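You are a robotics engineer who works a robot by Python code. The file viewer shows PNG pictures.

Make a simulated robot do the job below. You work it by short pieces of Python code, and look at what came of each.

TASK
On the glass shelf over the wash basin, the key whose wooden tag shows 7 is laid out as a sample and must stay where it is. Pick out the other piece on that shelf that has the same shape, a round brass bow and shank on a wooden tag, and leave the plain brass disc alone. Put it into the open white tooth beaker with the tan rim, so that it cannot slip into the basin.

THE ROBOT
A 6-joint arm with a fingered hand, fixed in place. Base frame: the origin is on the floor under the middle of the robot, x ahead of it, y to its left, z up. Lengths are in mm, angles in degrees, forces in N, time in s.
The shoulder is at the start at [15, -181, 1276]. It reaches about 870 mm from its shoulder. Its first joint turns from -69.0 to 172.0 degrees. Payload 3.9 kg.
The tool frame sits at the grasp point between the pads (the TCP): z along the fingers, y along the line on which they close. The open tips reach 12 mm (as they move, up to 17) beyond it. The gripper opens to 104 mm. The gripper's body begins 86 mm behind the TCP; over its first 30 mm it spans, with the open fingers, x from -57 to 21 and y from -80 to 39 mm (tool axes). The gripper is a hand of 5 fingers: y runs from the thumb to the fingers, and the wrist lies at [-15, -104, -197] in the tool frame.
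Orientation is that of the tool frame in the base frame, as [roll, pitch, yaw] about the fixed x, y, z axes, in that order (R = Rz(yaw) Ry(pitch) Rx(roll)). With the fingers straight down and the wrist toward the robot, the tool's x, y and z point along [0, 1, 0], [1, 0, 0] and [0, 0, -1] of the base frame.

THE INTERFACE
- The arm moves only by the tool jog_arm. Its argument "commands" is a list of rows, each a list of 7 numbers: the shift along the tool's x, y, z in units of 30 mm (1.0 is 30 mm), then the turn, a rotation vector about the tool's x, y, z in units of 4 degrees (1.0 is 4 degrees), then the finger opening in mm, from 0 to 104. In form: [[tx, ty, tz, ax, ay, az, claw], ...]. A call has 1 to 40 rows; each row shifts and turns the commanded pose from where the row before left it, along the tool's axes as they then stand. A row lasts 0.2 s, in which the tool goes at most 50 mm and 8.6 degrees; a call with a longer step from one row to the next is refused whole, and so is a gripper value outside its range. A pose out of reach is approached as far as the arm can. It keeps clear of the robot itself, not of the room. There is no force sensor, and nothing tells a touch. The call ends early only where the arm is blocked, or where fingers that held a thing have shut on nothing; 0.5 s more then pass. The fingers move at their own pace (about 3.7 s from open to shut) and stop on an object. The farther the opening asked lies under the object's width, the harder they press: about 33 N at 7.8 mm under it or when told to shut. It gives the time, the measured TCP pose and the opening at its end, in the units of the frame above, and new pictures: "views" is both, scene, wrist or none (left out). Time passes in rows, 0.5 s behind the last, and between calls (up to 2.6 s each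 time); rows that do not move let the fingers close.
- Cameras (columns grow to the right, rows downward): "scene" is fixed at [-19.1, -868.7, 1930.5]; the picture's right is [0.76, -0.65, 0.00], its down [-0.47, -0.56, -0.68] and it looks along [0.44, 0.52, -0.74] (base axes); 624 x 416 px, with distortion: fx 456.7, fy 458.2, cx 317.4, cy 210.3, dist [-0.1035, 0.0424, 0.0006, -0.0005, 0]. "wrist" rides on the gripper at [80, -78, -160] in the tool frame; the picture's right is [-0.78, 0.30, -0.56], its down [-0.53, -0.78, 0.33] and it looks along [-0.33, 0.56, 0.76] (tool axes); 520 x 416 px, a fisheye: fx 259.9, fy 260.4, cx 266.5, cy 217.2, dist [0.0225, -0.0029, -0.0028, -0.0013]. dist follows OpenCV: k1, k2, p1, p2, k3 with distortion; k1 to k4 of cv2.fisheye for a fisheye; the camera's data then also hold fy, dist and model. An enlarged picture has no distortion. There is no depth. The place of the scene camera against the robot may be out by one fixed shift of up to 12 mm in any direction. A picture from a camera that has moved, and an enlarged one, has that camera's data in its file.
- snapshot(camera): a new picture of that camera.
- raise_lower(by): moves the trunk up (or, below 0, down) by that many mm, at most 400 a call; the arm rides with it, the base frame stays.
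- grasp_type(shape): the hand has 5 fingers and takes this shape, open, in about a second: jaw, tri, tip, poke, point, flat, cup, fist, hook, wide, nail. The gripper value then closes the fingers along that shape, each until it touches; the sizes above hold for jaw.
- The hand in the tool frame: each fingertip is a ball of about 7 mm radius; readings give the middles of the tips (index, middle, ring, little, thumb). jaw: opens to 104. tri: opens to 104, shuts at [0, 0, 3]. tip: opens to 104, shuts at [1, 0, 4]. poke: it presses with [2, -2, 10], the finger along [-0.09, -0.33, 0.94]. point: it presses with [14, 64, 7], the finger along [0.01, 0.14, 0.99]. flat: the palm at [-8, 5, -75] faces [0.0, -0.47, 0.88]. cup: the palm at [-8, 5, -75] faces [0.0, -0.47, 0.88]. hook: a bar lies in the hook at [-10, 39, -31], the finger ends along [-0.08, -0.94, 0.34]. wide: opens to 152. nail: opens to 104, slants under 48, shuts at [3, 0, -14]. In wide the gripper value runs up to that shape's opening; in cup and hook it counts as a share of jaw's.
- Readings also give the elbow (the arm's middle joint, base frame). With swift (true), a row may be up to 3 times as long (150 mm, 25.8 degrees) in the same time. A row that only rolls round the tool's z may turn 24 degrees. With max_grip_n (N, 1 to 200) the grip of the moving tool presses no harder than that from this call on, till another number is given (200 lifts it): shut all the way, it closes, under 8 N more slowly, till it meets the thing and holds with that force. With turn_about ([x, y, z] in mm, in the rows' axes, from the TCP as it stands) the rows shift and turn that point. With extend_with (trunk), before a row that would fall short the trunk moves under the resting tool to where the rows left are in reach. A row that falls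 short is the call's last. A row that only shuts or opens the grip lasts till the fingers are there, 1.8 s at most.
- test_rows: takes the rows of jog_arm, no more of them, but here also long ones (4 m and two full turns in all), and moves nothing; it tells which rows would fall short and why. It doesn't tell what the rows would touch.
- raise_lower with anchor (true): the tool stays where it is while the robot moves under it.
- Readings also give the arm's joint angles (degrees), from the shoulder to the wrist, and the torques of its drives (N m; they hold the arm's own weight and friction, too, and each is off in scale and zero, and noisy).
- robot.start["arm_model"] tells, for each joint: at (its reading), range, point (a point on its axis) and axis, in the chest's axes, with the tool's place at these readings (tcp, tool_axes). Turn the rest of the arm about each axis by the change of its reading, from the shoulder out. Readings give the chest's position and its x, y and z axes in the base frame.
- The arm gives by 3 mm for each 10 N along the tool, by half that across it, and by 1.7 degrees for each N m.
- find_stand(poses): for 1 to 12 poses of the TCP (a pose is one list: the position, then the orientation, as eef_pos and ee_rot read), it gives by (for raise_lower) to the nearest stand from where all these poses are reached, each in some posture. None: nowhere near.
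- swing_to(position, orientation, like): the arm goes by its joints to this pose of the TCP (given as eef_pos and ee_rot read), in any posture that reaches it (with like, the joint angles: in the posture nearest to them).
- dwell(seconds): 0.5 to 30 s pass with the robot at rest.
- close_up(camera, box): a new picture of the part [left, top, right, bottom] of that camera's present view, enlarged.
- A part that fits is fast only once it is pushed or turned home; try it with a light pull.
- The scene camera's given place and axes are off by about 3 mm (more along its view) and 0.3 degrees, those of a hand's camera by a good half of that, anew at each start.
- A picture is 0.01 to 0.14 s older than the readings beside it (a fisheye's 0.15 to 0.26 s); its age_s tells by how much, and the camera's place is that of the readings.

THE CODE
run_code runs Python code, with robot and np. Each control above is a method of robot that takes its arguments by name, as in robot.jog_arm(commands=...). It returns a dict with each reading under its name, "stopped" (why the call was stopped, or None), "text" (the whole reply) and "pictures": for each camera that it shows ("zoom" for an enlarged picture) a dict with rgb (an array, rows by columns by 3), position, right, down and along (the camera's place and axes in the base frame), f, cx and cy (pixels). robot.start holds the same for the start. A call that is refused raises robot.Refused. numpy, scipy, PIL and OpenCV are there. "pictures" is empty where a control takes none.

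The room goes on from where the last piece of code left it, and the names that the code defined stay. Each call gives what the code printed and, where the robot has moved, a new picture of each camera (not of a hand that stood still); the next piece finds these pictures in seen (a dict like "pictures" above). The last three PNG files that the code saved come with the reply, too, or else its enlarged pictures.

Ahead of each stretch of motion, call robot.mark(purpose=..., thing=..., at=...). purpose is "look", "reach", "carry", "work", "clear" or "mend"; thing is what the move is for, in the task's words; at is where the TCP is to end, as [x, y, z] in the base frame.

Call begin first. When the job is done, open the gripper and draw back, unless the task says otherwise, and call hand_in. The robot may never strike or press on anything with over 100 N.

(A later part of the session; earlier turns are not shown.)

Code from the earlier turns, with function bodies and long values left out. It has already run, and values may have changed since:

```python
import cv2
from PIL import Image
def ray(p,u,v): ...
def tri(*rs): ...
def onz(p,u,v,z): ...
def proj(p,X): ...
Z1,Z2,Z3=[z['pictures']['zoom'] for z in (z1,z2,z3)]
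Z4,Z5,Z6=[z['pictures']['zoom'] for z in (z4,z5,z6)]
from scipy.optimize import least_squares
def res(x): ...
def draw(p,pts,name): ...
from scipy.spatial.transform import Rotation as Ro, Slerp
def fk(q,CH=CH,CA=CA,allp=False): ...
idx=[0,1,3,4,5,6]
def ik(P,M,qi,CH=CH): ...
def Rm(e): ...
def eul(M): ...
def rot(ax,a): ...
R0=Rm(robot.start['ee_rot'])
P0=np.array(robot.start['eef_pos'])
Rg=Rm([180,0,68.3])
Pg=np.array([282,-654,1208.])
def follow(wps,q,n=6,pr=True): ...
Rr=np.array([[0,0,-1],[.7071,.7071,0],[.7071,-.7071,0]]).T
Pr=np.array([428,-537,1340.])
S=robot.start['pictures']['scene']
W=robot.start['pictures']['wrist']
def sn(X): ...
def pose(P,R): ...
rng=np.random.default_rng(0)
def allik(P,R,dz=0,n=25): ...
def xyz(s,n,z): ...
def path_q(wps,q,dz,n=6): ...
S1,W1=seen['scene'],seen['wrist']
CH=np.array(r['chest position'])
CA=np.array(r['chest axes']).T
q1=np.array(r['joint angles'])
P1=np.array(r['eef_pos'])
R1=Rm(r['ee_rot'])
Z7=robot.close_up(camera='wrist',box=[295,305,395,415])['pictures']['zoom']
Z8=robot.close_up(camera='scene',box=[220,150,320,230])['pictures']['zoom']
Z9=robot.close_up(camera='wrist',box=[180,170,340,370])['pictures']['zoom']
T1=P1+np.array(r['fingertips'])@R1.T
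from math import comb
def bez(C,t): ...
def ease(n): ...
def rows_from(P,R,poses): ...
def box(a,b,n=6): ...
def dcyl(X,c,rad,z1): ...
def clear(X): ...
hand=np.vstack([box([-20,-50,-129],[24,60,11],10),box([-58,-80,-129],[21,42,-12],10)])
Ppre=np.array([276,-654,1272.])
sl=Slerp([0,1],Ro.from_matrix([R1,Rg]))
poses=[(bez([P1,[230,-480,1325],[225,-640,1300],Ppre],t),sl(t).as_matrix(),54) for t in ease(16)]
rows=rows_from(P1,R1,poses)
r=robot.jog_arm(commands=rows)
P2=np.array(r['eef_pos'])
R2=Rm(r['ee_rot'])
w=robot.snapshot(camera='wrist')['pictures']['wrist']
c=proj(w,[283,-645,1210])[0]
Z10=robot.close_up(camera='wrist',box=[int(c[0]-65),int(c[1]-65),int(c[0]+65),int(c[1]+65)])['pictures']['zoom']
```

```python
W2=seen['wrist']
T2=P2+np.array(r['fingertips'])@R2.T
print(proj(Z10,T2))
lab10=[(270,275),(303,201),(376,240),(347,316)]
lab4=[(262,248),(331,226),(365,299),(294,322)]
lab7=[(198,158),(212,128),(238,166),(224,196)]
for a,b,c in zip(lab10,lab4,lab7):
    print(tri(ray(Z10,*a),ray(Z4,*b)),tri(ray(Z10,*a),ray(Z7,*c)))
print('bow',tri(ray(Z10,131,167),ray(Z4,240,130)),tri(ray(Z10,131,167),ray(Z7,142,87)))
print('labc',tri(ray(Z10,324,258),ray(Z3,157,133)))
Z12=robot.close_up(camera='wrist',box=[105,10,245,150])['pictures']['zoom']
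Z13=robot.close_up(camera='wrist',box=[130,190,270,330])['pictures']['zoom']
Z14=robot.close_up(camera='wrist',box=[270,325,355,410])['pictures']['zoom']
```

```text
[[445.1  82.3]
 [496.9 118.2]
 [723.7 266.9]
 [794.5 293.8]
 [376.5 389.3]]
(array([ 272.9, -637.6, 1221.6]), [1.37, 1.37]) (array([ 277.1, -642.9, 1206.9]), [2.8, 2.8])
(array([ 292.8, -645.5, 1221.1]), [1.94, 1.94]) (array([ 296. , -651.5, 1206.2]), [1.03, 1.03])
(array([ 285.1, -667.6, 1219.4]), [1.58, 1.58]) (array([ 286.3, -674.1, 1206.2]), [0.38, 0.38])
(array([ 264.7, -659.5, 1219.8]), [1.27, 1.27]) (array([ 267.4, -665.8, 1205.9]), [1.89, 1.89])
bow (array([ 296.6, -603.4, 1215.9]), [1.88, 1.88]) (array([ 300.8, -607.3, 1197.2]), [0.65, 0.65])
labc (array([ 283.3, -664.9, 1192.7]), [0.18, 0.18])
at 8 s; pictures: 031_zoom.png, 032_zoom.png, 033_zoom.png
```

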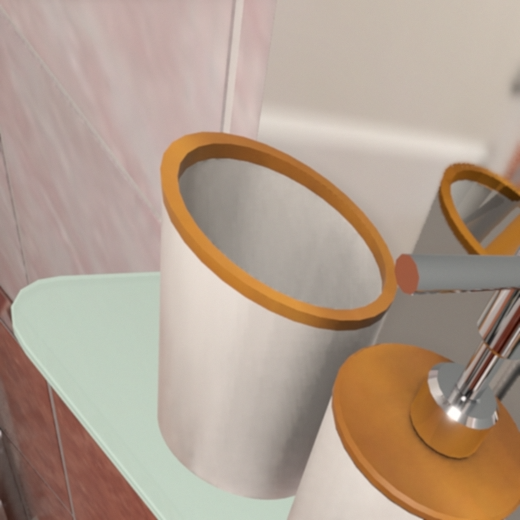

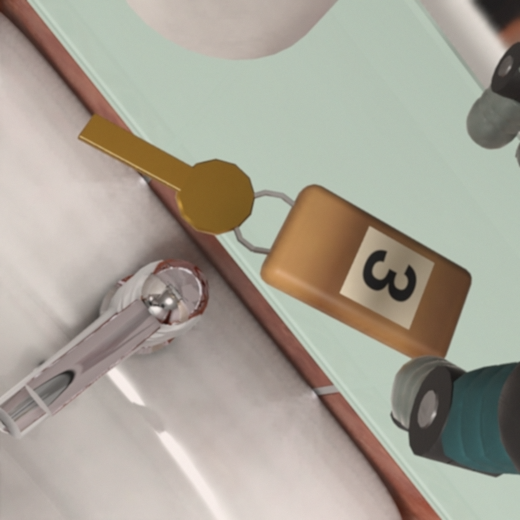

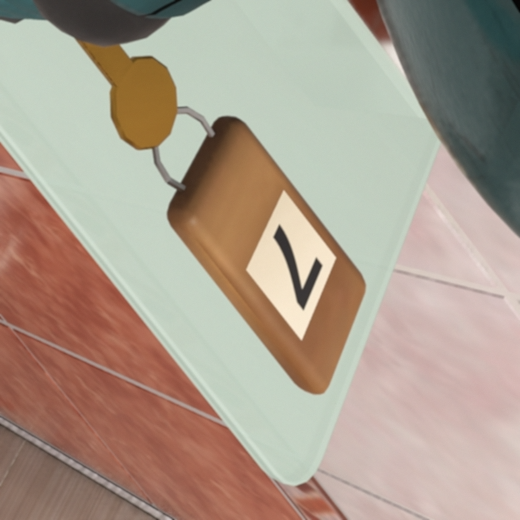

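```python
np.set_printoptions(precision=4,suppress=True)
for p in (w,W2,Z10,Z13): print(p['position'],p['right'],p['along'],p['f'],p['cx'],p['cy'])
print(P2+R2@np.array([80,-78,-160]))
for p,P,R in ((W,P0,R0),(W1,P1,R1),(W2,P2,R2)):
    print(R.T@(p['position']-P),R.T@p['right'],R.T@p['along'])
np.set_printoptions(precision=1,suppress=True)
def crop(p,c,h,k):
    M=np.array([[k,0,-k*(c[0]-h)],[0,k,-k*(c[1]-h)]],float)
    return cv2.warpAffine(np.ascontiguousarray(p['rgb']),M,(int(2*h*k),int(2*h*k)),flags=cv2.INTER_CUBIC)
def label_quad(p,c,h):
    k=300/(2*h);im=crop(p,c,h,k).astype(float)
    br=im[...,2]/(im[...,0]+1)
    m=((br>.72)&(im[...,0]>im[...,1])&(im[...,0]>140)).astype(np.uint8)
    m=cv2.morphologyEx(m,cv2.MORPH_OPEN,np.ones((5,5)))
    cs=cv2.findContours(m,cv2.RETR_EXTERNAL,cv2.CHAIN_APPROX_NONE)[0]
    cs=[x for x in cs if cv2.pointPolygonTest(cv2.convexHull(x),(150,150),False)>0]
    hull=cv2.convexHull(min(cs,key=lambda x:np.linalg.norm(x[:,0].mean(0)-150)))
    for e in range(2,40):
        a=cv2.approxPolyDP(hull,e,True)
        if len(a)==4:break
    a=a[:,0].astype(float)
    mm=np.zeros_like(m);cv2.fillPoly(mm,[hull],1);C=cv2.findContours(mm,cv2.RETR_EXTERNAL,cv2.CHAIN_APPROX_NONE)[0][0][:,0].astype(float)
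    L=[]
    for i in range(4):
        A,B=a[i],a[(i+1)%4];d=(B-A);l=np.linalg.norm(d);d/=l;t=(C-A)@d;o=np.abs((C-A)@[-d[1],d[0]])
        vx,vy,x0,y0=cv2.fitLine(C[(t>.12*l)&(t<.88*l)&(o<9)].astype(np.float32),cv2.DIST_L2,0,.01,.01).ravel();L.append([-vy,vx,vy*x0-vx*y0])
    Q=np.array([np.cross(L[i-1],L[i]) for i in range(4)]);Q=Q[:,:2]/Q[:,2:]
    o=im.astype(np.uint8).copy()
    for i,q in enumerate(Q): cv2.circle(o,tuple(int(round(v)) for v in q),2,(255,0,0),-1);cv2.putText(o,str(i),tuple(int(v) for v in q),0,.5,(0,0,255))
    return Q/k+np.array(c)-h,o
LQ={};ims=[]
for n,p,c,h in [('s3',Z4,(313,274),70),('w0_3',Z3,(157,133),40),('w1_3',Z7,(218,163),45),('w2_3',Z10,(324,258),75),('w0_7',Z3,(259,405),45),('w2_7',Z14,(291,265),90)]:
    LQ[n],o=label_quad(p,c,h);ims.append(o);print(n,LQ[n].tolist())
Image.fromarray(np.vstack([np.hstack(ims[:3]),np.hstack(ims[3:])])).save('a.png')
```

```text
[ 232.  -550.7 1433.2] [-0.0138 -0.8342  0.5511] [ 0.3936 -0.5112 -0.764 ] 259.9 266.5 217.2
[ 232.  -550.7 1433.2] [-0.0138 -0.8342  0.5511] [ 0.3936 -0.5112 -0.764 ] 259.9 266.5 217.2
[ 232.  -550.7 1433.2] [-0.0138 -0.8342  0.5511] [ 0.3936 -0.5112 -0.764 ] 919.3 457.4 57.2
[ 232.  -550.7 1433.2] [-0.0138 -0.8342  0.5511] [ 0.3936 -0.5112 -0.764 ] 824.0 508.1 97.7
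[ 232.5529 -550.873  1432.8905]
[  80.6  -77.5 -157.7] [-0.7768  0.296  -0.5559] [-0.333   0.5561  0.7615]
[  80.4424  -77.8    -159.8818] [-0.7771  0.2947 -0.5561] [-0.3337  0.5561  0.7612]
[  79.9585  -78.5782 -160.3088] [-0.7763  0.2946 -0.557 ] [-0.3348  0.556   0.7607]
s3 [[331.06024169921875, 225.33978080749512], [364.82843017578125, 298.9624328613281], [293.62681579589844, 322.39405822753906], [260.8474578857422, 248.2479705810547]]
w0_3 [[154.5845184326172, 104.5040283203125], [177.1334571838379, 131.93418502807617], [159.43975067138672, 162.21192932128906], [135.70696449279785, 134.62847518920898]]
w1_3 [[211.42532348632812, 128.94438648223877], [237.78387451171875, 162.44367218017578], [223.7530746459961, 201.11698150634766], [196.0333423614502, 167.14102172851562]]
w2_3 [[302.5198783874512, 200.17193603515625], [374.34244537353516, 241.5553436279297], [346.29664611816406, 315.06390380859375], [269.2018814086914, 274.7171325683594]]
w0_7 [[263.2606735229492, 370.6936225891113], [277.78186798095703, 412.20727157592773], [253.83392333984375, 439.2919235229492], [239.37022399902344, 395.9197196960449]]
w2_7 [[283.29637145996094, 189.82482528686523], [335.8536071777344, 257.2365493774414], [301.1180648803711, 340.6289367675781], [245.76165390014648, 269.3050842285156]]
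at 8 s; pictures: a.png
```

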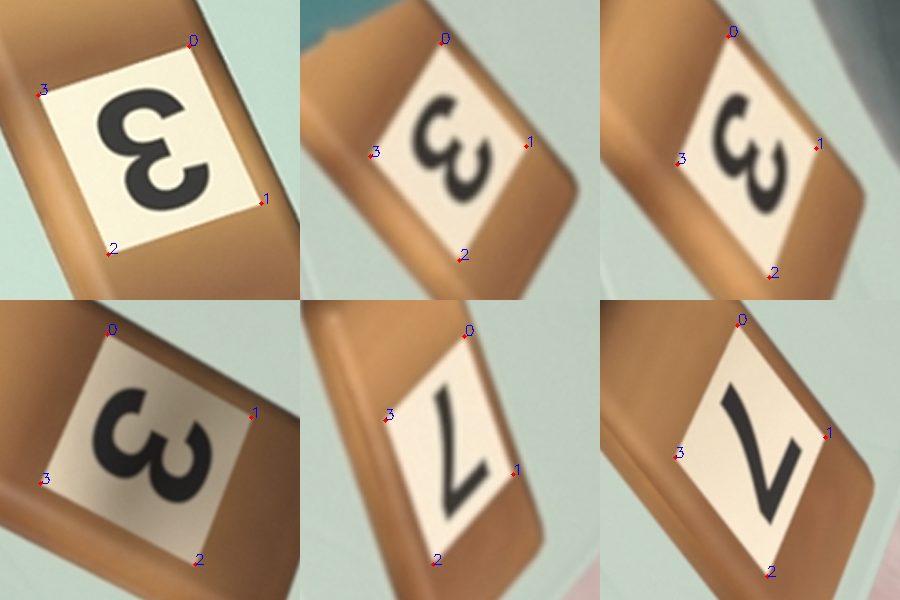

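```python
for n,p in [('s3',Z4),('w0_3',Z3),('w1_3',Z7),('w2_3',Z10),('w0_7',Z3),('w2_7',Z14)]:
    X=np.array([onz(p,*uv,1213) for uv in LQ[n]]);d=(X[0]+X[3]-X[1]-X[2])
    print(n,X.mean(0),[round(float(np.linalg.norm(X[i]-X[(i+1)%4])),2) for i in range(4)],np.degrees(np.arctan2(d[1],d[0])).round(1))
obs=[]
for n,p,v in [('s3',Z4,'s'),('w0_3',Z3,0),('w1_3',Z7,1),('w2_3',Z10,2)]:
    for i in range(4): obs.append((f'L3{i}',p,v,LQ[n][i],.8))
for n,p,v in [('w0_7',Z3,0),('w2_7',Z14,2)]:
    for i in range(4): obs.append((f'L7{i}',p,v,LQ[n][i],.8))
obs+=[('disc',Z1,'s',(356,377),1.5),('disc',Z3,0,(264,244),1.5),('disc',Z7,1,(334,298),1.5),
('tip7',Z1,'s',(260,313),1.5),('tip7',Z3,0,(195,242),1.5),('tip7',Z7,1,(265,300),1.5),
('bow7',Z1,'s',(259,388),1.5),('bow7',Z3,0,(216,307),1.5),('bow7',Z7,1,(295,382),1.5),('bow7',Z14,2,(145,103),2),
('bow3',Z4,'s',(240,130),2),('bow3',Z7,1,(142,87),1.5),('bow3',Z10,2,(132,167),1.5),
('tip3',Z4,'s',(193,24),2),('tip3',Z13,2,(87,126),1.5),
('noz',Z6,'s',(176,206),2),('noz',Z12,2,(406,274),2),
('drain',S,'s',(307,414),1.5),('drain',W,0,(169,338),1),('drain',W1,1,(182,343),1),('drain',W2,2,(110,318),1)]
def rimc(p,pts,z):
    P=np.array([onz(p,*uv,z)[:2] for uv in pts]);s=least_squares(lambda x:np.linalg.norm(P-x[:2],axis=1)-x[2],[430,-530,35]);print('rim',s.x,s.fun);return proj(p,[*s.x[:2],z])[0]
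in12=[(178,175),(186,153),(212,143),(260,150),(320,184),(365,231),(382,275),(372,301),(340,310),(290,299),(230,261),(193,216)]
in6=[(215,148),(230,110),(270,88),(312,84),(360,94),(398,122),(414,162),(405,193),(378,217),(224,180)]
in5=[(267,185),(272,158),(290,134),(313,126),(342,136),(367,162),(379,190),(274,222),(292,251),(315,269)]
obs+=[('rim',Z12,2,rimc(Z12,in12,1308),3),('rim',Z6,'s',rimc(Z6,in6,1308),3),('rim',Z5,0,rimc(Z5,in5,1308),3)]
names=sorted({o[0] for o in obs})
X0=np.array([tri(*[ray(o[1],*o[3]) for o in obs if o[0]==n])[0] for n in names])
PS=[(P0,R0),(P1,R1),(P2,R2)]
rv=lambda v:Ro.from_rotvec(np.radians(v)).as_matrix()
def toolpose(x,v): e=x[12+6*v:18+6*v];return PS[v][0]+e[:3],rv(e[3:])@PS[v][1]
def cam(x,p,v):
    p=dict(p)
    if v=='s': D=rv(x[3:6]);p['position']=p['position']+x[:3]
    else:
        P,R=toolpose(x,v);p['position']=P+R@(np.array([80.2,-78,-160])+x[6:9]);D=R@rv(x[9:12])@PS[v][1].T
    for k in ('right','down','along'): p[k]=D@p[k]
    return p
tobs=[(1,[0.9,-59.9,2.0],Z8,'s',(157,345),5),(0,[.8,-59.7,2],S,'s',(222.5,125),1.5),(2,[8.5,33.3,3.5],Z10,2,(442,84),3),(2,[-7.9,34,4.9],Z10,2,(495,120),3)]
def resid(x,sp=1.,sr=.3):
    nv=len(PS);X=x[12+6*nv:].reshape(-1,3);g=dict(zip(names,X));r=[x[:3]/6,x[3:6]/.25,x[6:9]/1.3,x[9:12]/.15]
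    for v in range(nv): r+=[x[12+6*v:15+6*v]/sp,x[15+6*v:18+6*v]/sr]
    for n,p,v,uv,s in obs: r.append((proj(cam(x,p,v),g[n])[0]-uv)/s)
    for tv,t,p,v,uv,s in tobs:
        P,R=toolpose(x,tv);r.append((proj(cam(x,p,v),P+R@t)[0]-uv)/s)
    zl=np.array([g[n][2] for n in names if n[0]=='L']);r.append((zl-zl.mean())/.2)
    zl=np.array([g[n][2] for n in ('bow3','bow7','tip3','tip7')]);r.append((zl-zl.mean())/.5)
    return np.concatenate(r)
for sp,sr in ((.7,.2),(1.5,.4)):
    s=least_squares(resid,np.r_[np.zeros(30),X0.ravel()],args=(sp,sr));x=s.x
    print('cost',2*s.cost,len(s.fun)-len(x));print(x[:30].reshape(-1,6).round(2).tolist())
    G=dict(zip(names,x[30:].reshape(-1,3)));P,R=toolpose(x,2)
    for n in names: print(n,G[n],R.T@(G[n]-P))
```

```text
s3 [ 283.6 -650.4 1213. ] [24.69, 22.48, 24.59, 22.6] 68.5
w0_3 [ 279.8 -650.3 1213. ] [23.72, 21.54, 23.85, 21.96] 68.5
w1_3 [ 279.8 -650.3 1213. ] [23.59, 21.55, 23.64, 21.87] 68.5
w2_3 [ 279.  -655.2 1213. ] [23.37, 21.35, 23.46, 21.58] 68.5
w0_7 [ 168.1 -770.2 1213. ] [23.86, 22.2, 23.94, 21.9] 44.8
w2_7 [ 168.1 -774.  1213. ] [23.45, 21.71, 23.44, 21.5] 44.8
rim [ 420.9 -544.5   28.8] [-0.5  0.1  0.4  0.9  0.  -0.8 -0.6  0.2  0.5  0.8 -0.  -1.1]
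rim [ 435.6 -536.8   30.3] [ 0.1  0.3 -0.3 -0.6  0.3  0.4  0.2 -0.1 -0.3  0.1]
rim [ 425.8 -536.5   28.2] [-0.4 -0.2  0.2  0.6  0.1 -0.3 -0.3 -0.3 -0.   0.7]
cost 19.331418347115992 68
[[1.44, -2.56, -8.71, -0.23, 0.18, -0.01], [0.23, -0.39, -1.52, 0.02, -0.04, 0.05], [0.09, -0.07, 0.12, -0.06, -0.05, -0.03], [-0.15, -0.05, -0.42, 0.01, -0.01, -0.01], [0.04, 0.16, 0.42, 0.04, 0.07, 0.01]]
L30 [ 295.1 -650.5 1208.5] [ 8.8 17.5 64.1]
L31 [ 286.2 -673.1 1208.4] [-15.5  17.5  64.1]
L32 [ 265.7 -665.  1208.4] [-15.6  -4.5  64.1]
L33 [ 274.4 -642.4 1208.4] [ 8.7 -4.8 64.3]
L70 [ 182.6 -779.3 1208.4] [-152.5  -39.4   63.2]
L71 [ 165.5 -796.4 1208.4] [-174.7  -49.    63.1]
L72 [ 149.8 -780.6 1208.4] [-165.8  -69.5   63.2]
L73 [ 167.  -763.6 1208.4] [-143.6  -59.7   63.3]
bow3 [ 300.3 -607.1 1198.9] [51.   6.3 74.1]
bow7 [ 204.8 -741.9 1198.6] [-109.5  -32.6   73.4]
disc [ 247.7 -771.2 1199.2] [-120.9   18.1   72.5]
drain [ 218.3 -551.4  696.4] [ 68.8 -89.  577. ]
noz [ 343.6 -566.9 1364.8] [105.6  31.1 -91.5]
rim [ 431.6 -544.  1302. ] [158.9 104.7 -28.5]
tip3 [ 314.7 -570.7 1198.9] [90.2  6.2 74.3]
tip7 [ 233.4 -714.6 1198.6] [-73.6 -16.2  73.5]
cost 17.29222206011032 68
[[1.55, -2.45, -8.77, -0.23, 0.17, 0.0], [0.09, -0.25, -1.26, 0.02, -0.05, 0.04], [0.18, 0.04, 0.25, -0.11, -0.03, -0.07], [-0.23, -0.21, -0.89, -0.14, -0.01, -0.04], [-0.05, 0.32, 1.18, 0.1, 0.14, 0.0]]
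L30 [ 295.  -650.5 1209.1] [ 8.7 17.6 64.3]
L31 [ 286.1 -673.  1209. ] [-15.6  17.6  64.2]
L32 [ 265.6 -664.9 1209. ] [-15.7  -4.4  64.3]
L33 [ 274.3 -642.4 1209.1] [ 8.5 -4.6 64.4]
L70 [ 182.6 -779.2 1209.1] [-152.5  -39.3   63.3]
L71 [ 165.5 -796.4 1209. ] [-174.8  -48.8   63.2]
L72 [ 149.7 -780.6 1209. ] [-165.9  -69.3   63.4]
L73 [ 167.  -763.6 1209. ] [-143.7  -59.6   63.5]
bow3 [ 300.2 -607.  1199.6] [50.9  6.4 74.2]
bow7 [ 204.7 -741.8 1199.2] [-109.6  -32.5   73.5]
disc [ 247.6 -771.1 1200. ] [-121.    18.2   72.4]
drain [ 217.9 -551.5  700.3] [ 68.2 -88.3 574. ]
noz [ 343.3 -566.9 1365.5] [105.4  30.9 -91.5]
rim [ 431.3 -544.1 1302.5] [158.6 104.5 -28.4]
tip3 [ 314.5 -570.6 1199.6] [90.   6.3 74.5]
tip7 [ 233.3 -714.5 1199.3] [-73.7 -16.   73.6]
at 8 s; pictures: none, as the robot has not moved
```

```python
s=least_squares(resid,np.r_[np.zeros(30),X0.ravel()],args=(.7,.2));x=s.x;G=dict(zip(names,x[30:].reshape(-1,3)))
LC=np.mean([G[f'L3{i}'] for i in range(4)],0);u=np.array([np.cos(np.radians(68.5)),np.sin(np.radians(68.5)),0]);vv=np.array([u[1],-u[0],0])
def sil(p,c):
    im=p['rgb'].astype(float);h=cv2.cvtColor(np.ascontiguousarray(p['rgb']),cv2.COLOR_RGB2HSV)
    m=((h[...,0]>9)&(h[...,0]<19)&(h[...,1]>80)).astype(np.uint8);m=cv2.morphologyEx(m,cv2.MORPH_OPEN,np.ones((3,3)))
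    cs=cv2.findContours(m,cv2.RETR_EXTERNAL,cv2.CHAIN_APPROX_NONE)[0]
    return cv2.convexHull(max([k for k in cs if cv2.pointPolygonTest(cv2.convexHull(k),c,False)>0],key=cv2.contourArea))[:,0].astype(float)
sph=rng.normal(size=(500,3));sph/=np.linalg.norm(sph,axis=1)[:,None]
def tagpts(a):
    f,b,wd,th,rr=a
    C=np.array([LC+u*i+vv*j+[0,0,k] for i in (f-rr,-b+rr) for j in (wd/2-rr,-wd/2+rr) for k in (-rr-.2,-th+rr)])
    return (C[:,None]+rr*sph).reshape(-1,3)
dirs=np.array([[np.cos(a),np.sin(a)] for a in np.radians(np.arange(0,360,6))])
V=[(cam(x,Z4,'s'),sil(Z4,(313,274))),(cam(x,Z10,2),sil(Z10,(324,258))),(cam(x,Z7,1),sil(Z7,(218,163)))]
f=least_squares(lambda a:np.concatenate([(proj(p,tagpts(a))@dirs.T).max(0)-(h@dirs.T).max(0) for p,h in V]),[34,28,31,12,4],loss='soft_l1',diff_step=1e-3)
print(LC,f.x,np.median(np.abs(f.fun)))
p=V[1][0];draw(p,cv2.convexHull(proj(p,tagpts(f.x)).astype(np.float32))[:,0],'a.png')
for z in (1192,1196,1200):
    print(z,[sn(onz(cam(x,Z1,'s'),*uv,z)).round(1) for uv in [(207,0),(195,413),(381,0),(408,413)]],[sn(onz(cam(x,Z14,2),*uv,z)).round(1) for uv in [(0,131),(438,147)]],[sn(onz(cam(x,Z7,1),*uv,z)).round(1) for uv in [(182,230),(429,471)]])
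```

```text
[ 280.3 -657.8 1208.4] [34.1 27.9 31.7 11.2  4.2] 0.4861369116751577
1192 [array([-137.2,  105.8, 1192. ]), array([-393. ,  105.3, 1192. ]), array([-127.8,   -6.5, 1192. ]), array([-383.8,   -5. , 1192. ])] [array([-354.3,  104.7, 1192. ]), array([-482.8,   -0.4, 1192. ])] [array([-288.6,  103.2, 1192. ]), array([-482.8,   -7.6, 1192. ])]
1196 [array([-139.9,  106. , 1196. ]), array([-394.3,  105.5, 1196. ]), array([-130.5,   -5.8, 1196. ]), array([-385.1,   -4.2, 1196. ])] [array([-352.2,  106.1, 1196. ]), array([-478.6,    2.7, 1196. ])] [array([-285.8,  106.8, 1196. ]), array([-477.6,   -2.6, 1196. ])]
1200 [array([-142.6,  106.1, 1200. ]), array([-395.6,  105.6, 1200. ]), array([-133.3,   -5. , 1200. ]), array([-386.5,   -3.4, 1200. ])] [array([-350. ,  107.5, 1200. ]), array([-474.3,    5.8, 1200. ])] [array([-283.1,  110.4, 1200. ]), array([-472.3,    2.5, 1200. ])]
at 8 s; pictures: a.png
```

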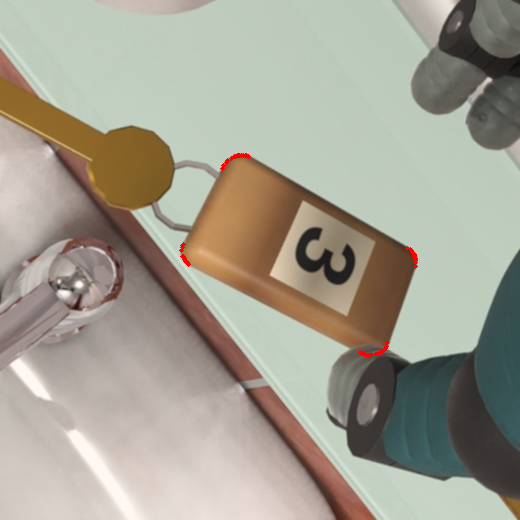

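```python
Rg=Rm([180,0,68.5])@rot([0,1,0],-3)@rot([1,0,0],-2)
Pg=LC-6*u;Pg[2]=1209.5
sl=Slerp([0,1],Ro.from_matrix([R2,Rg]))
poses=[(bez([P2,Pg+[0,0,45],Pg+[0,0,25],Pg],t),sl(min(1,t*1.4)).as_matrix(),48) for t in ease(9)]
rows=rows_from(P2,R2,poses)
robot.mark(purpose='reach',thing='the key with the wooden tag showing 3',at=[float(v) for v in Pg])
r=robot.jog_arm(commands=rows);print(r['text']);print(Pg,eul(Rg))
P3=np.array(r['eef_pos']);R3=Rm(r['ee_rot']);T3=P3+np.array(r['fingertips'])@R3.T;print(T3)
w=robot.snapshot(camera='wrist')['pictures']['wrist']
c=proj(w,LC)[0];print(c)
Z15=robot.close_up(camera='wrist',box=[int(c[0]-65),int(c[1]-65),int(c[0]+65),int(c[1]+65)])['pictures']['zoom']
Z16=robot.close_up(camera='scene',box=[420,300,510,380])['pictures']['zoom']
```

```text
t: 10.6
eef_pos: [276.3, -660.1, 1211.5]
ee_rot: [178.1, 3.3, 68.6]
gripper_width: 47.6
shape: tri
fingertips: [[9.1, 32.0, 4.2], [-8.7, 31.0, 3.5], [-25.8, -6.6, -55.3], [-35.8, -7.6, -62.1], [-1.8, -30.6, 2.9]]
joint angles: [49.6, 112.8, 0.0, 55.4, -85.8, 96.0, 159.6]
joint torques: [-0.93, 11.29, -0.06, 0.32, 0.24, -0.01, -0.01]
elbow: [4.0, -484.2, 1192.6]
joints allow a turn about the tool's z of: [10.0, -40.0]
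trunk travel left (down, up): [-189.0, 268.0]
chest position: [19.4, -3.2, 1082.3]
chest axes: [[0.9826, 0.0006, -0.1857], [0.0, 1.0, 0.003], [0.1857, -0.0029, 0.9826]]
[ 278.1 -663.3 1209.5] [178.    3.   68.5]
[[ 309.5 -663.5 1207.8]
 [ 302.  -679.7 1209.5]
 [ 260.2 -678.1 1267.9]
 [ 255.6 -686.5 1275.3]
 [ 247.2 -650.9 1207.7]]
[255.3 260.6]
at 11 s; pictures: scene, wrist, 036_zoom.png, 037_zoom.png
```

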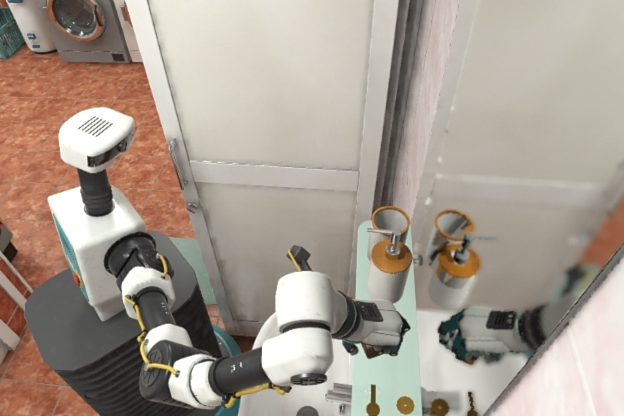

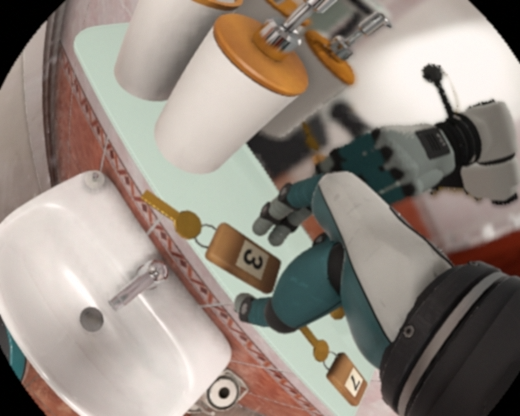

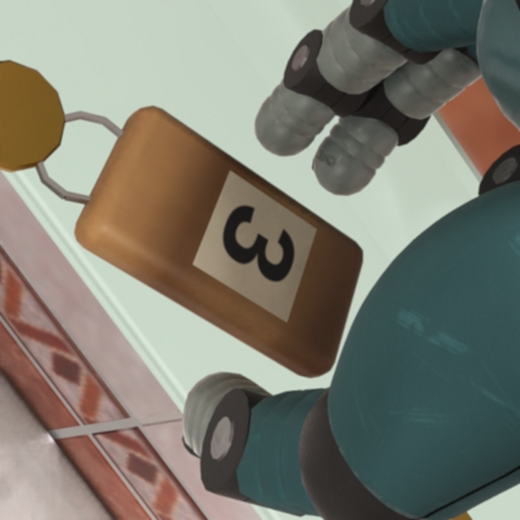

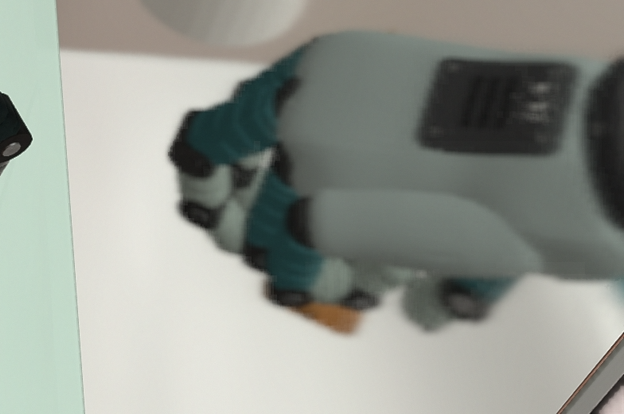

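```python
W3=seen['wrist']
LQ['w3_3'],o1=label_quad(Z15,(256,245),90)
Z17=robot.close_up(camera='wrist',box=[295,325,385,415])['pictures']['zoom']
c=proj(Z17,np.mean([G[f'L7{i}'] for i in range(4)],0))[0]
LQ['w3_7'],o2=label_quad(Z17,c,90)
Image.fromarray(np.hstack([o1,o2])).save('a.png')
for n,p in [('w3_3',Z15),('w3_7',Z17)]:
    for i in range(4): obs.append((f'L{n[-1]}{i}',p,3,LQ[n][i],.8))
obs+=[('drain',W3,3,(91,319),1),('bow3',W3,3,(188,224),1),('tip3',W3,3,(145.5,194.5),1)]
tobs+=[(3,[9.1,32,4.2],Z15,3,(285,126),4),(3,[-8.7,31,3.5],Z15,3,(342,165),4)]
PS.append((P3,R3))
s=least_squares(resid,np.r_[np.zeros(36),X0.ravel()],args=(.7,.2));x=s.x
print('cost',2*s.cost,len(s.fun)-len(x));print(x[:36].reshape(-1,6).round(2).tolist())
G=dict(zip(names,x[36:].reshape(-1,3)));P,R=toolpose(x,3)
for n in names: print(n,G[n],R.T@(G[n]-P))
print(P+np.array(r['fingertips'])@R.T)
def jac(q):
    J=np.zeros((3,7))
    for i in idx:
        d=np.zeros(7);d[i]=.01;J[:,i]=(fk(q+d)[0]-fk(q)[0])/np.radians(.01)/1000
    return J
print(jac(np.array(r['joint angles'])).round(3).tolist())
```

```text
Traceback (most recent call last):
  File "code17", line 3, in <module>
    LQ['w3_3'],o1=label_quad(Z15,(256,245),90)
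                  ~~~~~~~~~~^^^^^^^^^^^^^^^^^^
  File "code13", line 18, in label_quad
    hull=cv2.convexHull(min(cs,key=lambda x:np.linalg.norm(x[:,0].mean(0)-150)))
                        ~~~^^^^^^^^^^^^^^^^^^^^^^^^^^^^^^^^^^^^^^^^^^^^^^^^^^^^
ValueError: min() iterable argument is empty
at 11 s; pictures: none, as the robot has not moved
```

```python
def br(p,k): q=dict(p);q['rgb']=np.clip(p['rgb']*k,0,255).astype(np.uint8);return q
LQ['w3_3'],o1=label_quad(br(Z15,1.5),(256,245),90)
Z17=robot.close_up(camera='wrist',box=[295,325,385,415])['pictures']['zoom']
c=proj(Z17,np.mean([G[f'L7{i}'] for i in range(4)],0))[0]
LQ['w3_7'],o2=label_quad(Z17,c,90)
Image.fromarray(np.hstack([o1,o2])).save('a.png')
for n,p in [('w3_3',Z15),('w3_7',Z17)]:
    for i in range(4): obs.append((f'L{n[-1]}{i}',p,3,LQ[n][i],.8))
obs+=[('drain',W3,3,(91,319),1),('bow3',W3,3,(188,224),1),('tip3',W3,3,(145.5,194.5),1)]
tobs+=[(3,[9.1,32,4.2],Z15,3,(285,126),4),(3,[-8.7,31,3.5],Z15,3,(342,165),4)]
PS.append((P3,R3))
s=least_squares(resid,np.r_[np.zeros(36),X0.ravel()],args=(.7,.2));x=s.x
print('cost',2*s.cost,len(s.fun)-len(x));print(x[:36].reshape(-1,6).round(2).tolist())
G=dict(zip(names,x[36:].reshape(-1,3)));P,R=toolpose(x,3)
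for n in names: print(n,G[n],R.T@(G[n]-P))
print(P+np.array(r['fingertips'])@R.T)
def jac(q):
    J=np.zeros((3,7))
    for i in idx:
        d=np.zeros(7);d[i]=.01;J[:,i]=(fk(q+d)[0]-fk(q)[0])/np.radians(.01)/1000
    return J
print(jac(np.array(r['joint angles'])).round(3).tolist())
```

```text
cost 35.87881920592118 94
[[1.63, -2.29, -8.7, -0.25, 0.18, -0.03], [-0.25, -0.03, -1.85, -0.0, 0.06, 0.04], [0.11, 0.01, 0.13, -0.06, -0.01, -0.04], [-0.12, 0.09, -0.56, 0.05, 0.03, -0.02], [0.08, 0.71, -0.17, 0.05, 0.12, -0.01], [-0.1, -0.79, 0.72, 0.12, -0.18, 0.06]]
L30 [ 295.5 -650.4 1207.8] [17. 14.  4.]
L31 [ 286.6 -672.9 1207.7] [-7.1 13.9  5.4]
L32 [ 266.1 -664.8 1207.7] [-7.  -8.1  4.6]
L33 [ 274.8 -642.3 1207.8] [17.1 -8.2  3.2]
L70 [ 182.9 -779.1 1207.7] [-143.6  -44.3   10.8]
L71 [ 165.8 -796.2 1207.7] [-165.7  -54.    11.6]
L72 [ 150.  -780.4 1207.7] [-156.8  -74.4   10.4]
L73 [ 167.3 -763.4 1207.7] [-134.7  -64.5    9.6]
bow3 [ 300.9 -606.8 1198.2] [60.   2.9 10.8]
bow7 [ 205.2 -741.7 1197.8] [-100.2  -37.4   18.6]
disc [ 248.2 -771.1 1198.3] [-111.9   13.3   20.5]
drain [ 218.4 -550.8  693.6] [ 109.6 -112.   509.8]
noz [ 343.9 -566.8 1364.7] [ 103.8   34.3 -157.2]
rim [ 432.1 -543.9 1301.7] [160.6 106.  -94.7]
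tip3 [ 315.1 -570.6 1198.3] [98.9  3.1  8.7]
tip7 [ 233.8 -714.4 1197.9] [-64.4 -20.7  17.2]
[[ 309.4 -664.3 1208.7]
 [ 302.  -680.4 1210.3]
 [ 260.  -679.  1268.6]
 [ 255.3 -687.5 1275.9]
 [ 247.1 -651.7 1208.3]]
[[-0.139, -0.298, 0.0, 0.13, 0.089, -0.147, 0.024], [-0.0, -0.028, 0.0, 0.209, 0.19, 0.133, 0.029], [0.218, 0.371, 0.0, -0.008, 0.079, -0.105, 0.007]]
at 11 s; pictures: a.png
```

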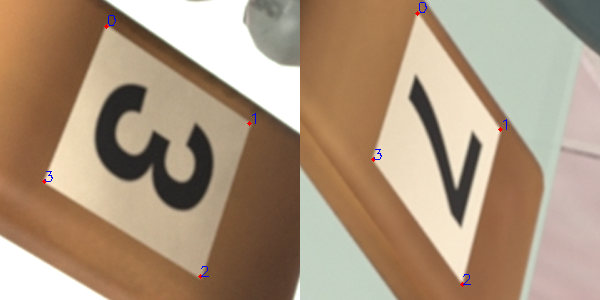

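```python
a=robot.close_up(camera='scene',box=[330,320,400,380]);Z18=a['pictures']['zoom'];print(a['text'])
a=robot.close_up(camera='wrist',box=[215,270,295,350]);Z19=a['pictures']['zoom'];print(a['text'])
print(Z19['position'],P3+R3@[80,-78,-160])
T=P+np.array(r['fingertips'])@R.T
for p,v,nm in ((Z18,'s','a.png'),(Z19,3,'b.png'),(Z15,3,'c.png')):
    pc=cam(x,p,v);pts=np.vstack([cv2.convexHull(proj(pc,t+7*sph).astype(np.float32))[::3,0] for t in T[[0,1,4]]]);draw(p,pts,nm)
for q,tq in (([39.3,142,0,72.8,-38,95.1,169.2],[-0.39,8.88,0,-3.44,.68,-.88,.08]),([29.2,125,0,37.1,-64,96.6,153.2],[1.74,16.27,0,-.46,.87,-.59,0]),(r['joint angles'],r['joint torques'])):
    q=np.array(q);print(tq,fk(q)[0])
    for nm,fn in (('elbow',lambda q:fk(q,allp=True)[2][3]),('wrist',lambda q:fk(q,allp=True)[2][5]),('tcp',lambda q:fk(q)[0])):
        print('  ',nm,[round(float((fn(q+.01*np.eye(7)[i])-fn(q))[2]/np.radians(.01)/1000),3) for i in range(7)])
```

```text
6.68 times; it has an f, cx and cy of its own
5.60 times; it has an f, cx and cy of its own
[ 231.4 -547.1 1365.1] [ 231.2 -546.9 1364. ]
[-0.39, 8.88, 0, -3.44, 0.68, -0.88, 0.08] [ 278.5 -382.6 1344.8]
   elbow [-0.098, 0.179, 0.0, 0.0, 0.0, 0.0, 0.0]
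   wrist [0.113, 0.19, 0.0, -0.163, 0.046, 0.0, 0.0]
   tcp [0.218, 0.178, 0.0, -0.249, 0.075, -0.101, 0.009]
[1.74, 16.27, 0, -0.46, 0.87, -0.59, 0] [ 276.9 -645.9 1277. ]
   elbow [-0.032, 0.257, 0.0, 0.0, 0.0, 0.0, 0.0]
   wrist [0.113, 0.418, 0.0, -0.039, 0.045, 0.0, 0.0]
   tcp [0.216, 0.442, 0.0, -0.092, 0.102, -0.088, 0.009]
[-0.93, 11.29, -0.06, 0.32, 0.24, -0.01, -0.01] [ 278.7 -656.3 1215.8]
   elbow [-0.057, 0.238, 0.0, 0.0, 0.0, 0.0, 0.0]
   wrist [0.113, 0.341, 0.0, 0.011, 0.044, 0.0, 0.0]
   tcp [0.218, 0.371, 0.0, -0.008, 0.079, -0.105, 0.007]
at 11 s; pictures: a.png, b.png, c.png
```

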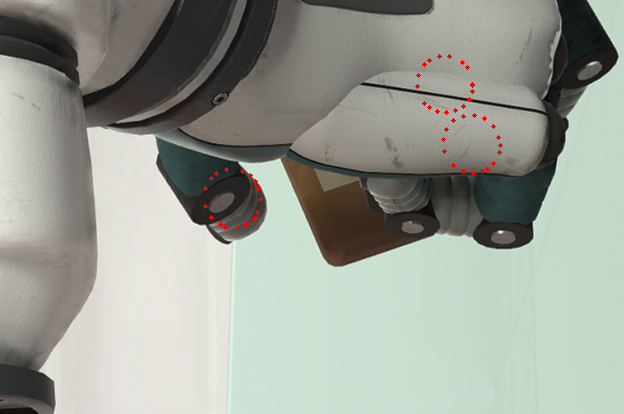

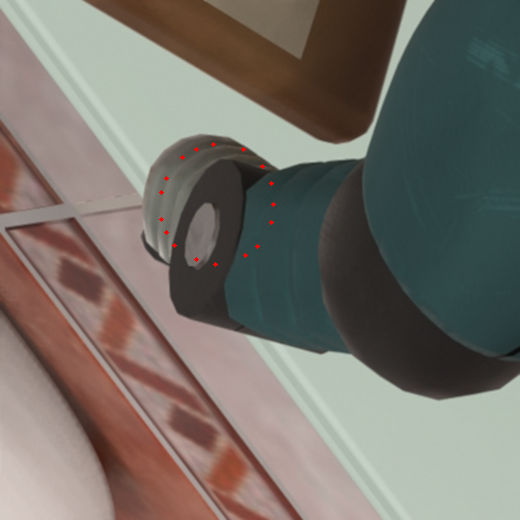

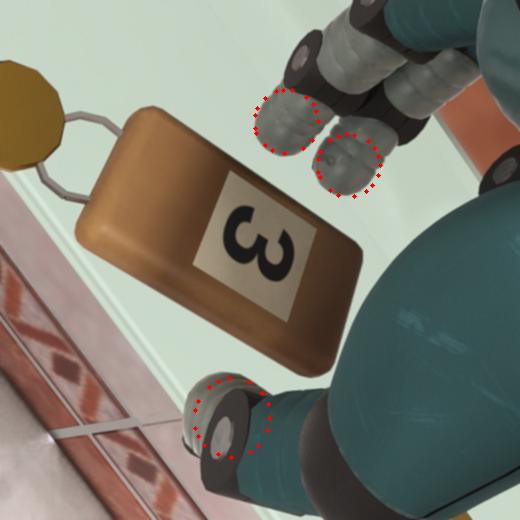

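```python
Z20=robot.close_up(camera='wrist',box=[285,115,375,205])['pictures']['zoom']
def mir(X,n0=-3):
    X=np.atleast_2d(X);nn=np.array([-1,1,0])/2**.5;return X-2*(sn(X)[:,1:2]-n0)*nn
pc=cam(x,Z20,3)
print(proj(pc,mir(T)),proj(pc,mir([G['bow3'],G['tip3'],G['L30']])))
Z21=robot.close_up(camera='wrist',box=[235,175,325,265])['pictures']['zoom']
for n0 in (0,-3,-6): print(n0,proj(cam(x,Z16,'s'),mir(T,n0)).tolist())
```

```text
[[170.9 366.7]
 [207.  437.8]
 [566.1 375.9]
 [623.1 403.7]
 [335.1 406.3]] [[140.3 199.3]
 [ 88.7  62. ]
 [203.3 336.9]]
0 [[220.9996691644534, 183.3092009798586], [208.9878850316569, 225.29898877944458], [359.78535702119143, 234.39417006791723], [361.6248435199344, 251.652299901844], [394.9525312028135, 294.3346467791499]]
-3 [[238.76412745465655, 184.66682761076936], [227.02971216326114, 226.69683824847152], [379.56743181422837, 235.92559718325765], [381.7412406159011, 253.21803866100777], [413.4251919134372, 295.7905638257538]]
-6 [[256.5440992400589, 186.02563984125607], [245.08754585302984, 228.095927877858], [399.36867968677007, 237.4585085804108], [401.87746359678135, 254.78532054721813], [431.91455657472375, 297.2477973890682]]
at 11 s; pictures: 042_zoom.png, 043_zoom.png
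```

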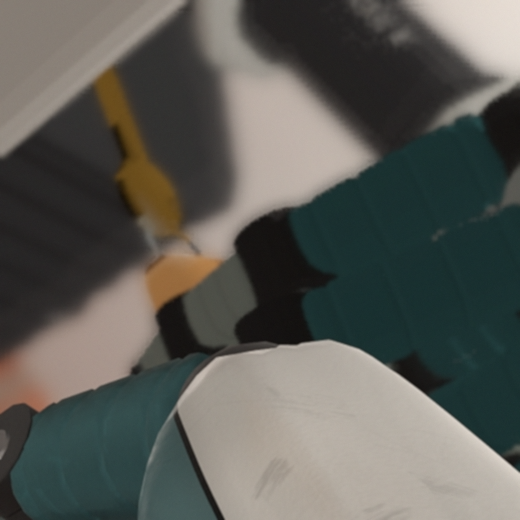

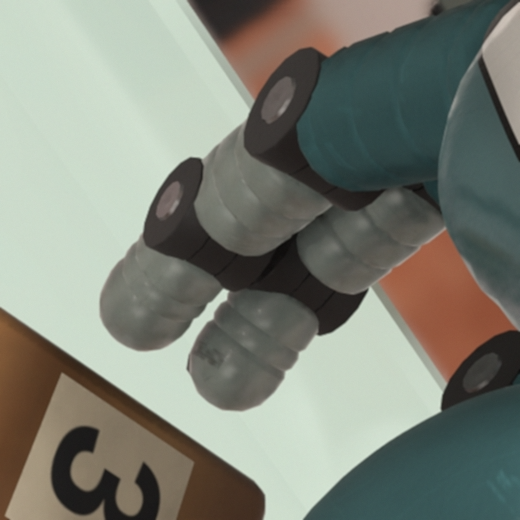

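```python
robot.mark(purpose='reach',thing='the key with the wooden tag showing 3',at=[278,-662,1211])
r=robot.jog_arm(commands=[[0,0.5/30,-1.0/30,0,0,0,0],[0,0,0,0,0,0,0],[0,0,0,0,0,0,0],[0,0,0,0,0,0,0],[0,0,0,0,0,0,0]],max_grip_n=15);print(r['text'])
P4=np.array(r['eef_pos']);R4=Rm(r['ee_rot'])
Z22=robot.close_up(camera='wrist',box=[190,195,320,325])['pictures']['zoom']
Z23=robot.close_up(camera='scene',box=[330,320,400,380])['pictures']['zoom']
```

```text
t: 12.0
eef_pos: [277.9, -661.6, 1213.3]
ee_rot: [177.6, 3.1, 68.5]
gripper_width: 25.9
shape: tri
fingertips: [[8.8, 15.3, 5.3], [-8.4, 11.8, 5.2], [-25.8, -6.6, -55.3], [-35.8, -7.6, -62.1], [-0.5, -31.8, 3.5]]
joint angles: [49.6, 112.8, 0.0, 55.2, -85.5, 95.6, 159.7]
joint torques: [-0.39, 10.87, -0.14, 0.83, 0.1, 1.0, -0.1]
elbow: [4.0, -484.2, 1192.6]
joints allow a turn about the tool's z of: [10.0, -40.0]
trunk travel left (down, up): [-189.0, 268.0]
chest position: [21.9, -3.6, 1081.9]
chest axes: [[0.9825, 0.0008, -0.1863], [-0.0002, 1.0, 0.0037], [0.1863, -0.0036, 0.9825]]
at 12 s; pictures: scene, wrist, 045_zoom.png, 046_zoom.png
```

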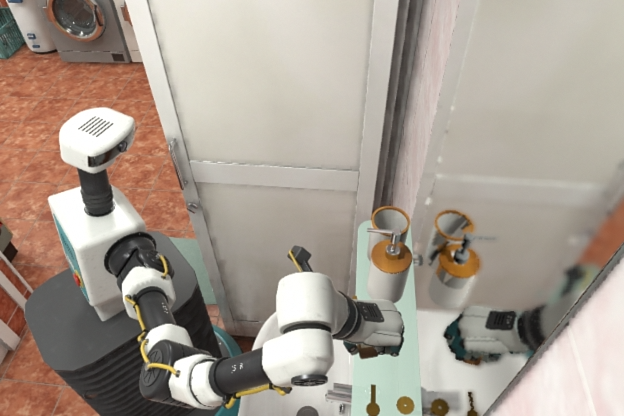

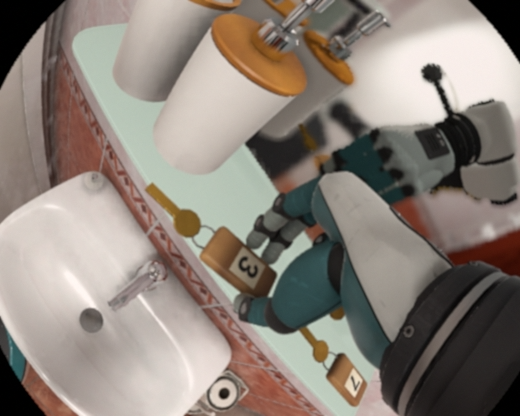

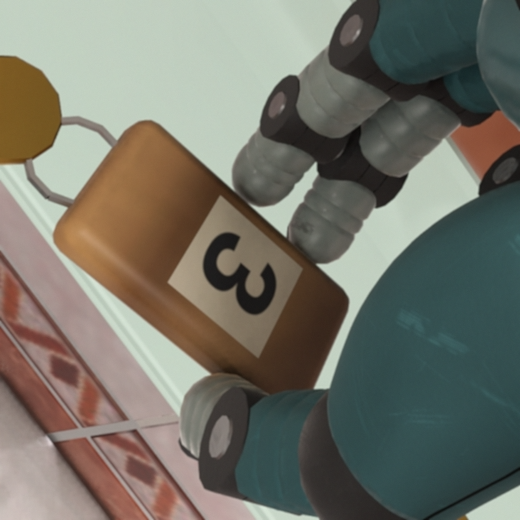

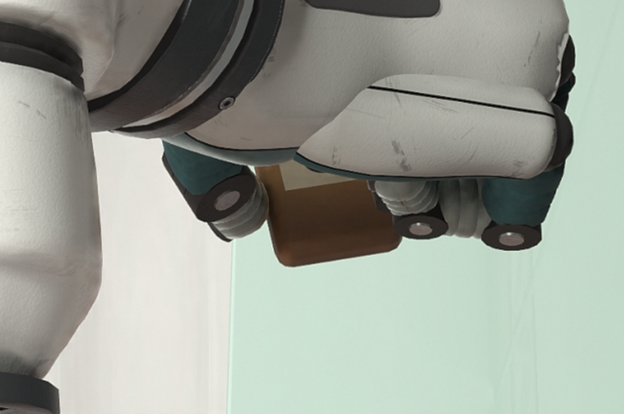

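```python
robot.mark(purpose='carry',thing='the key with the wooden tag showing 3',at=[432,-544,1330])
poses=[(P4+[0,0,dz],R4,0) for dz in (2,4,7,11,17,25,33,38)]
r=robot.jog_arm(commands=rows_from(P4,R4,poses));print(r['text'])
P5=np.array(r['eef_pos']);R5=Rm(r['ee_rot'])
Z24=robot.close_up(camera='wrist',box=[135,160,305,330])['pictures']['zoom']
Z25=robot.close_up(camera='scene',box=[330,305,420,385])['pictures']['zoom']
```

```text
t: 14.2
eef_pos: [278.1, -661.6, 1248.3]
ee_rot: [178.0, 3.2, 68.8]
gripper_width: 19.4
shape: tri
fingertips: [[8.7, 12.3, 5.1], [-8.9, 9.5, 4.1], [-24.1, -4.8, -64.6], [-36.9, -5.2, -69.5], [-0.1, -31.0, 2.5]]
joint angles: [37.7, 120.5, 0.0, 46.4, -73.3, 93.1, 155.6]
joint torques: [1.57, 15.84, -0.23, 0.17, 0.87, -0.78, 0.05]
elbow: [9.7, -465.6, 1237.7]
joints allow a turn about the tool's z of: [10.0, -30.0]
trunk travel left (down, up): [-189.0, 268.0]
chest position: [21.1, -4.5, 1081.4]
chest axes: [[0.9825, 0.0009, -0.1865], [0.0, 1.0, 0.0045], [0.1865, -0.0045, 0.9824]]
at 14 s; pictures: scene, wrist, 049_zoom.png, 050_zoom.png
```

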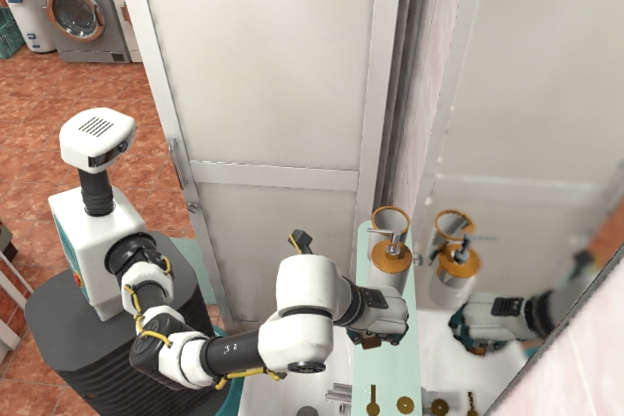

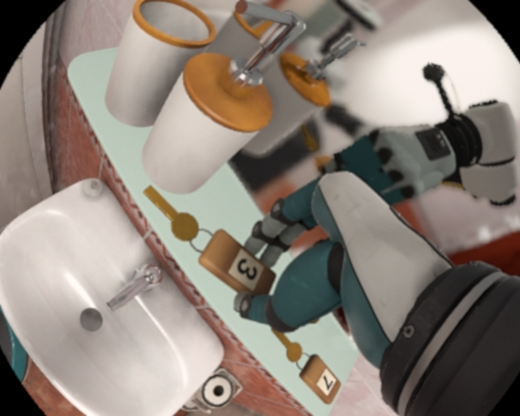

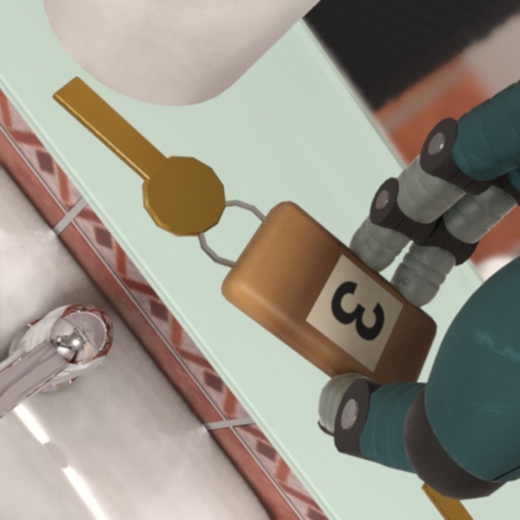

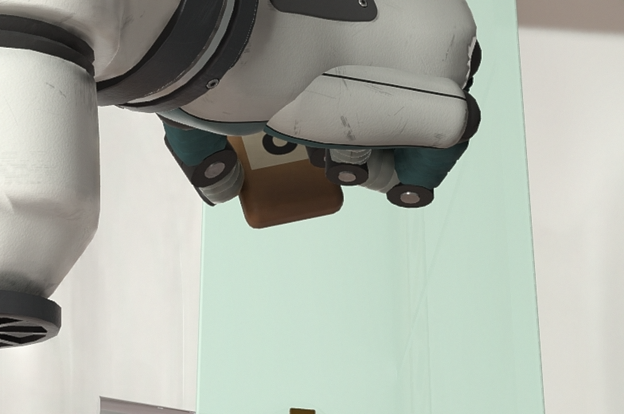

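```python
W5=seen['wrist']
LC=np.mean([G[f'L3{i}'] for i in range(4)],0)
RK=np.array([u,vv,[0,0,-1]]).T
KM=np.array([RK.T@(G[n]-LC) for n in ('L30','L31','L32','L33','bow3','tip3')]);print(KM)
def toolcam(p,R):
    q=dict(p);q['position']=np.array([80.2,-78,-160])+x[6:9]
    for k,v in (('right',[-0.7768,0.296,-0.5559]),('down',[-.5345,-.7766,.3335]),('along',[-0.333,0.5561,0.7615])): q[k]=rv(x[9:12])@np.array(v)
    return q
def keypose(p,uv,R):
    pc=toolcam(p,R)
    f=least_squares(lambda a:(proj(pc,a[:3]+KM@rv(a[3:]).T)-uv).ravel(),[4,-8,3,0,0,10]);print('key in tool',f.x,np.abs(f.fun).max());return f.x
lq,o=label_quad(br(Z24,1.4),(355,312),70)
kp=keypose(Z24,np.vstack([lq,[[185,195],[66,86]]]),R5)
tK,RKt=kp[:3],rv(kp[3:]);print('axis',RKt[:,0].round(3).tolist(),'tip',tK+RKt@KM[5])
print('tips in key frame',(np.array(r['fingertips'])-tK)@RKt)
Z26=robot.close_up(camera='wrist',box=[95,0,235,140])['pictures']['zoom']
ang=np.radians(np.arange(0,360,15));circ=np.c_[np.cos(ang),np.sin(ang),0*ang]
pc=toolcam(Z26,R5)
draw(Z26,proj(pc,(np.vstack([G['rim']+30*circ,[*G['rim'][:2],1196.5]+35*circ])-P5)@R5),'a.png');Image.fromarray(o).save('b.png')
```

```text
[[ 12.1  11.1  -0.1]
 [-12.1  11.    0.1]
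 [-12.1 -11.    0. ]
 [ 12.1 -11.1  -0. ]
 [ 54.6   0.1   9.5]
 [ 93.5   0.1   9.5]]
key in tool [ 6.7 -6.5  5.4  4.1  4.7  8.3] 2.9196601510800804
axis [0.986, 0.147, -0.077] tip [99.7  6.7  7.6]
tips in key frame [[  4.8  18.2  -1.3]
 [-12.9  17.9  -3.7]
 [-24.7   0.5 -72.3]
 [-37.    1.6 -78.3]
 [-10.  -23.5  -1.8]]
at 14 s; pictures: a.png, b.png
```

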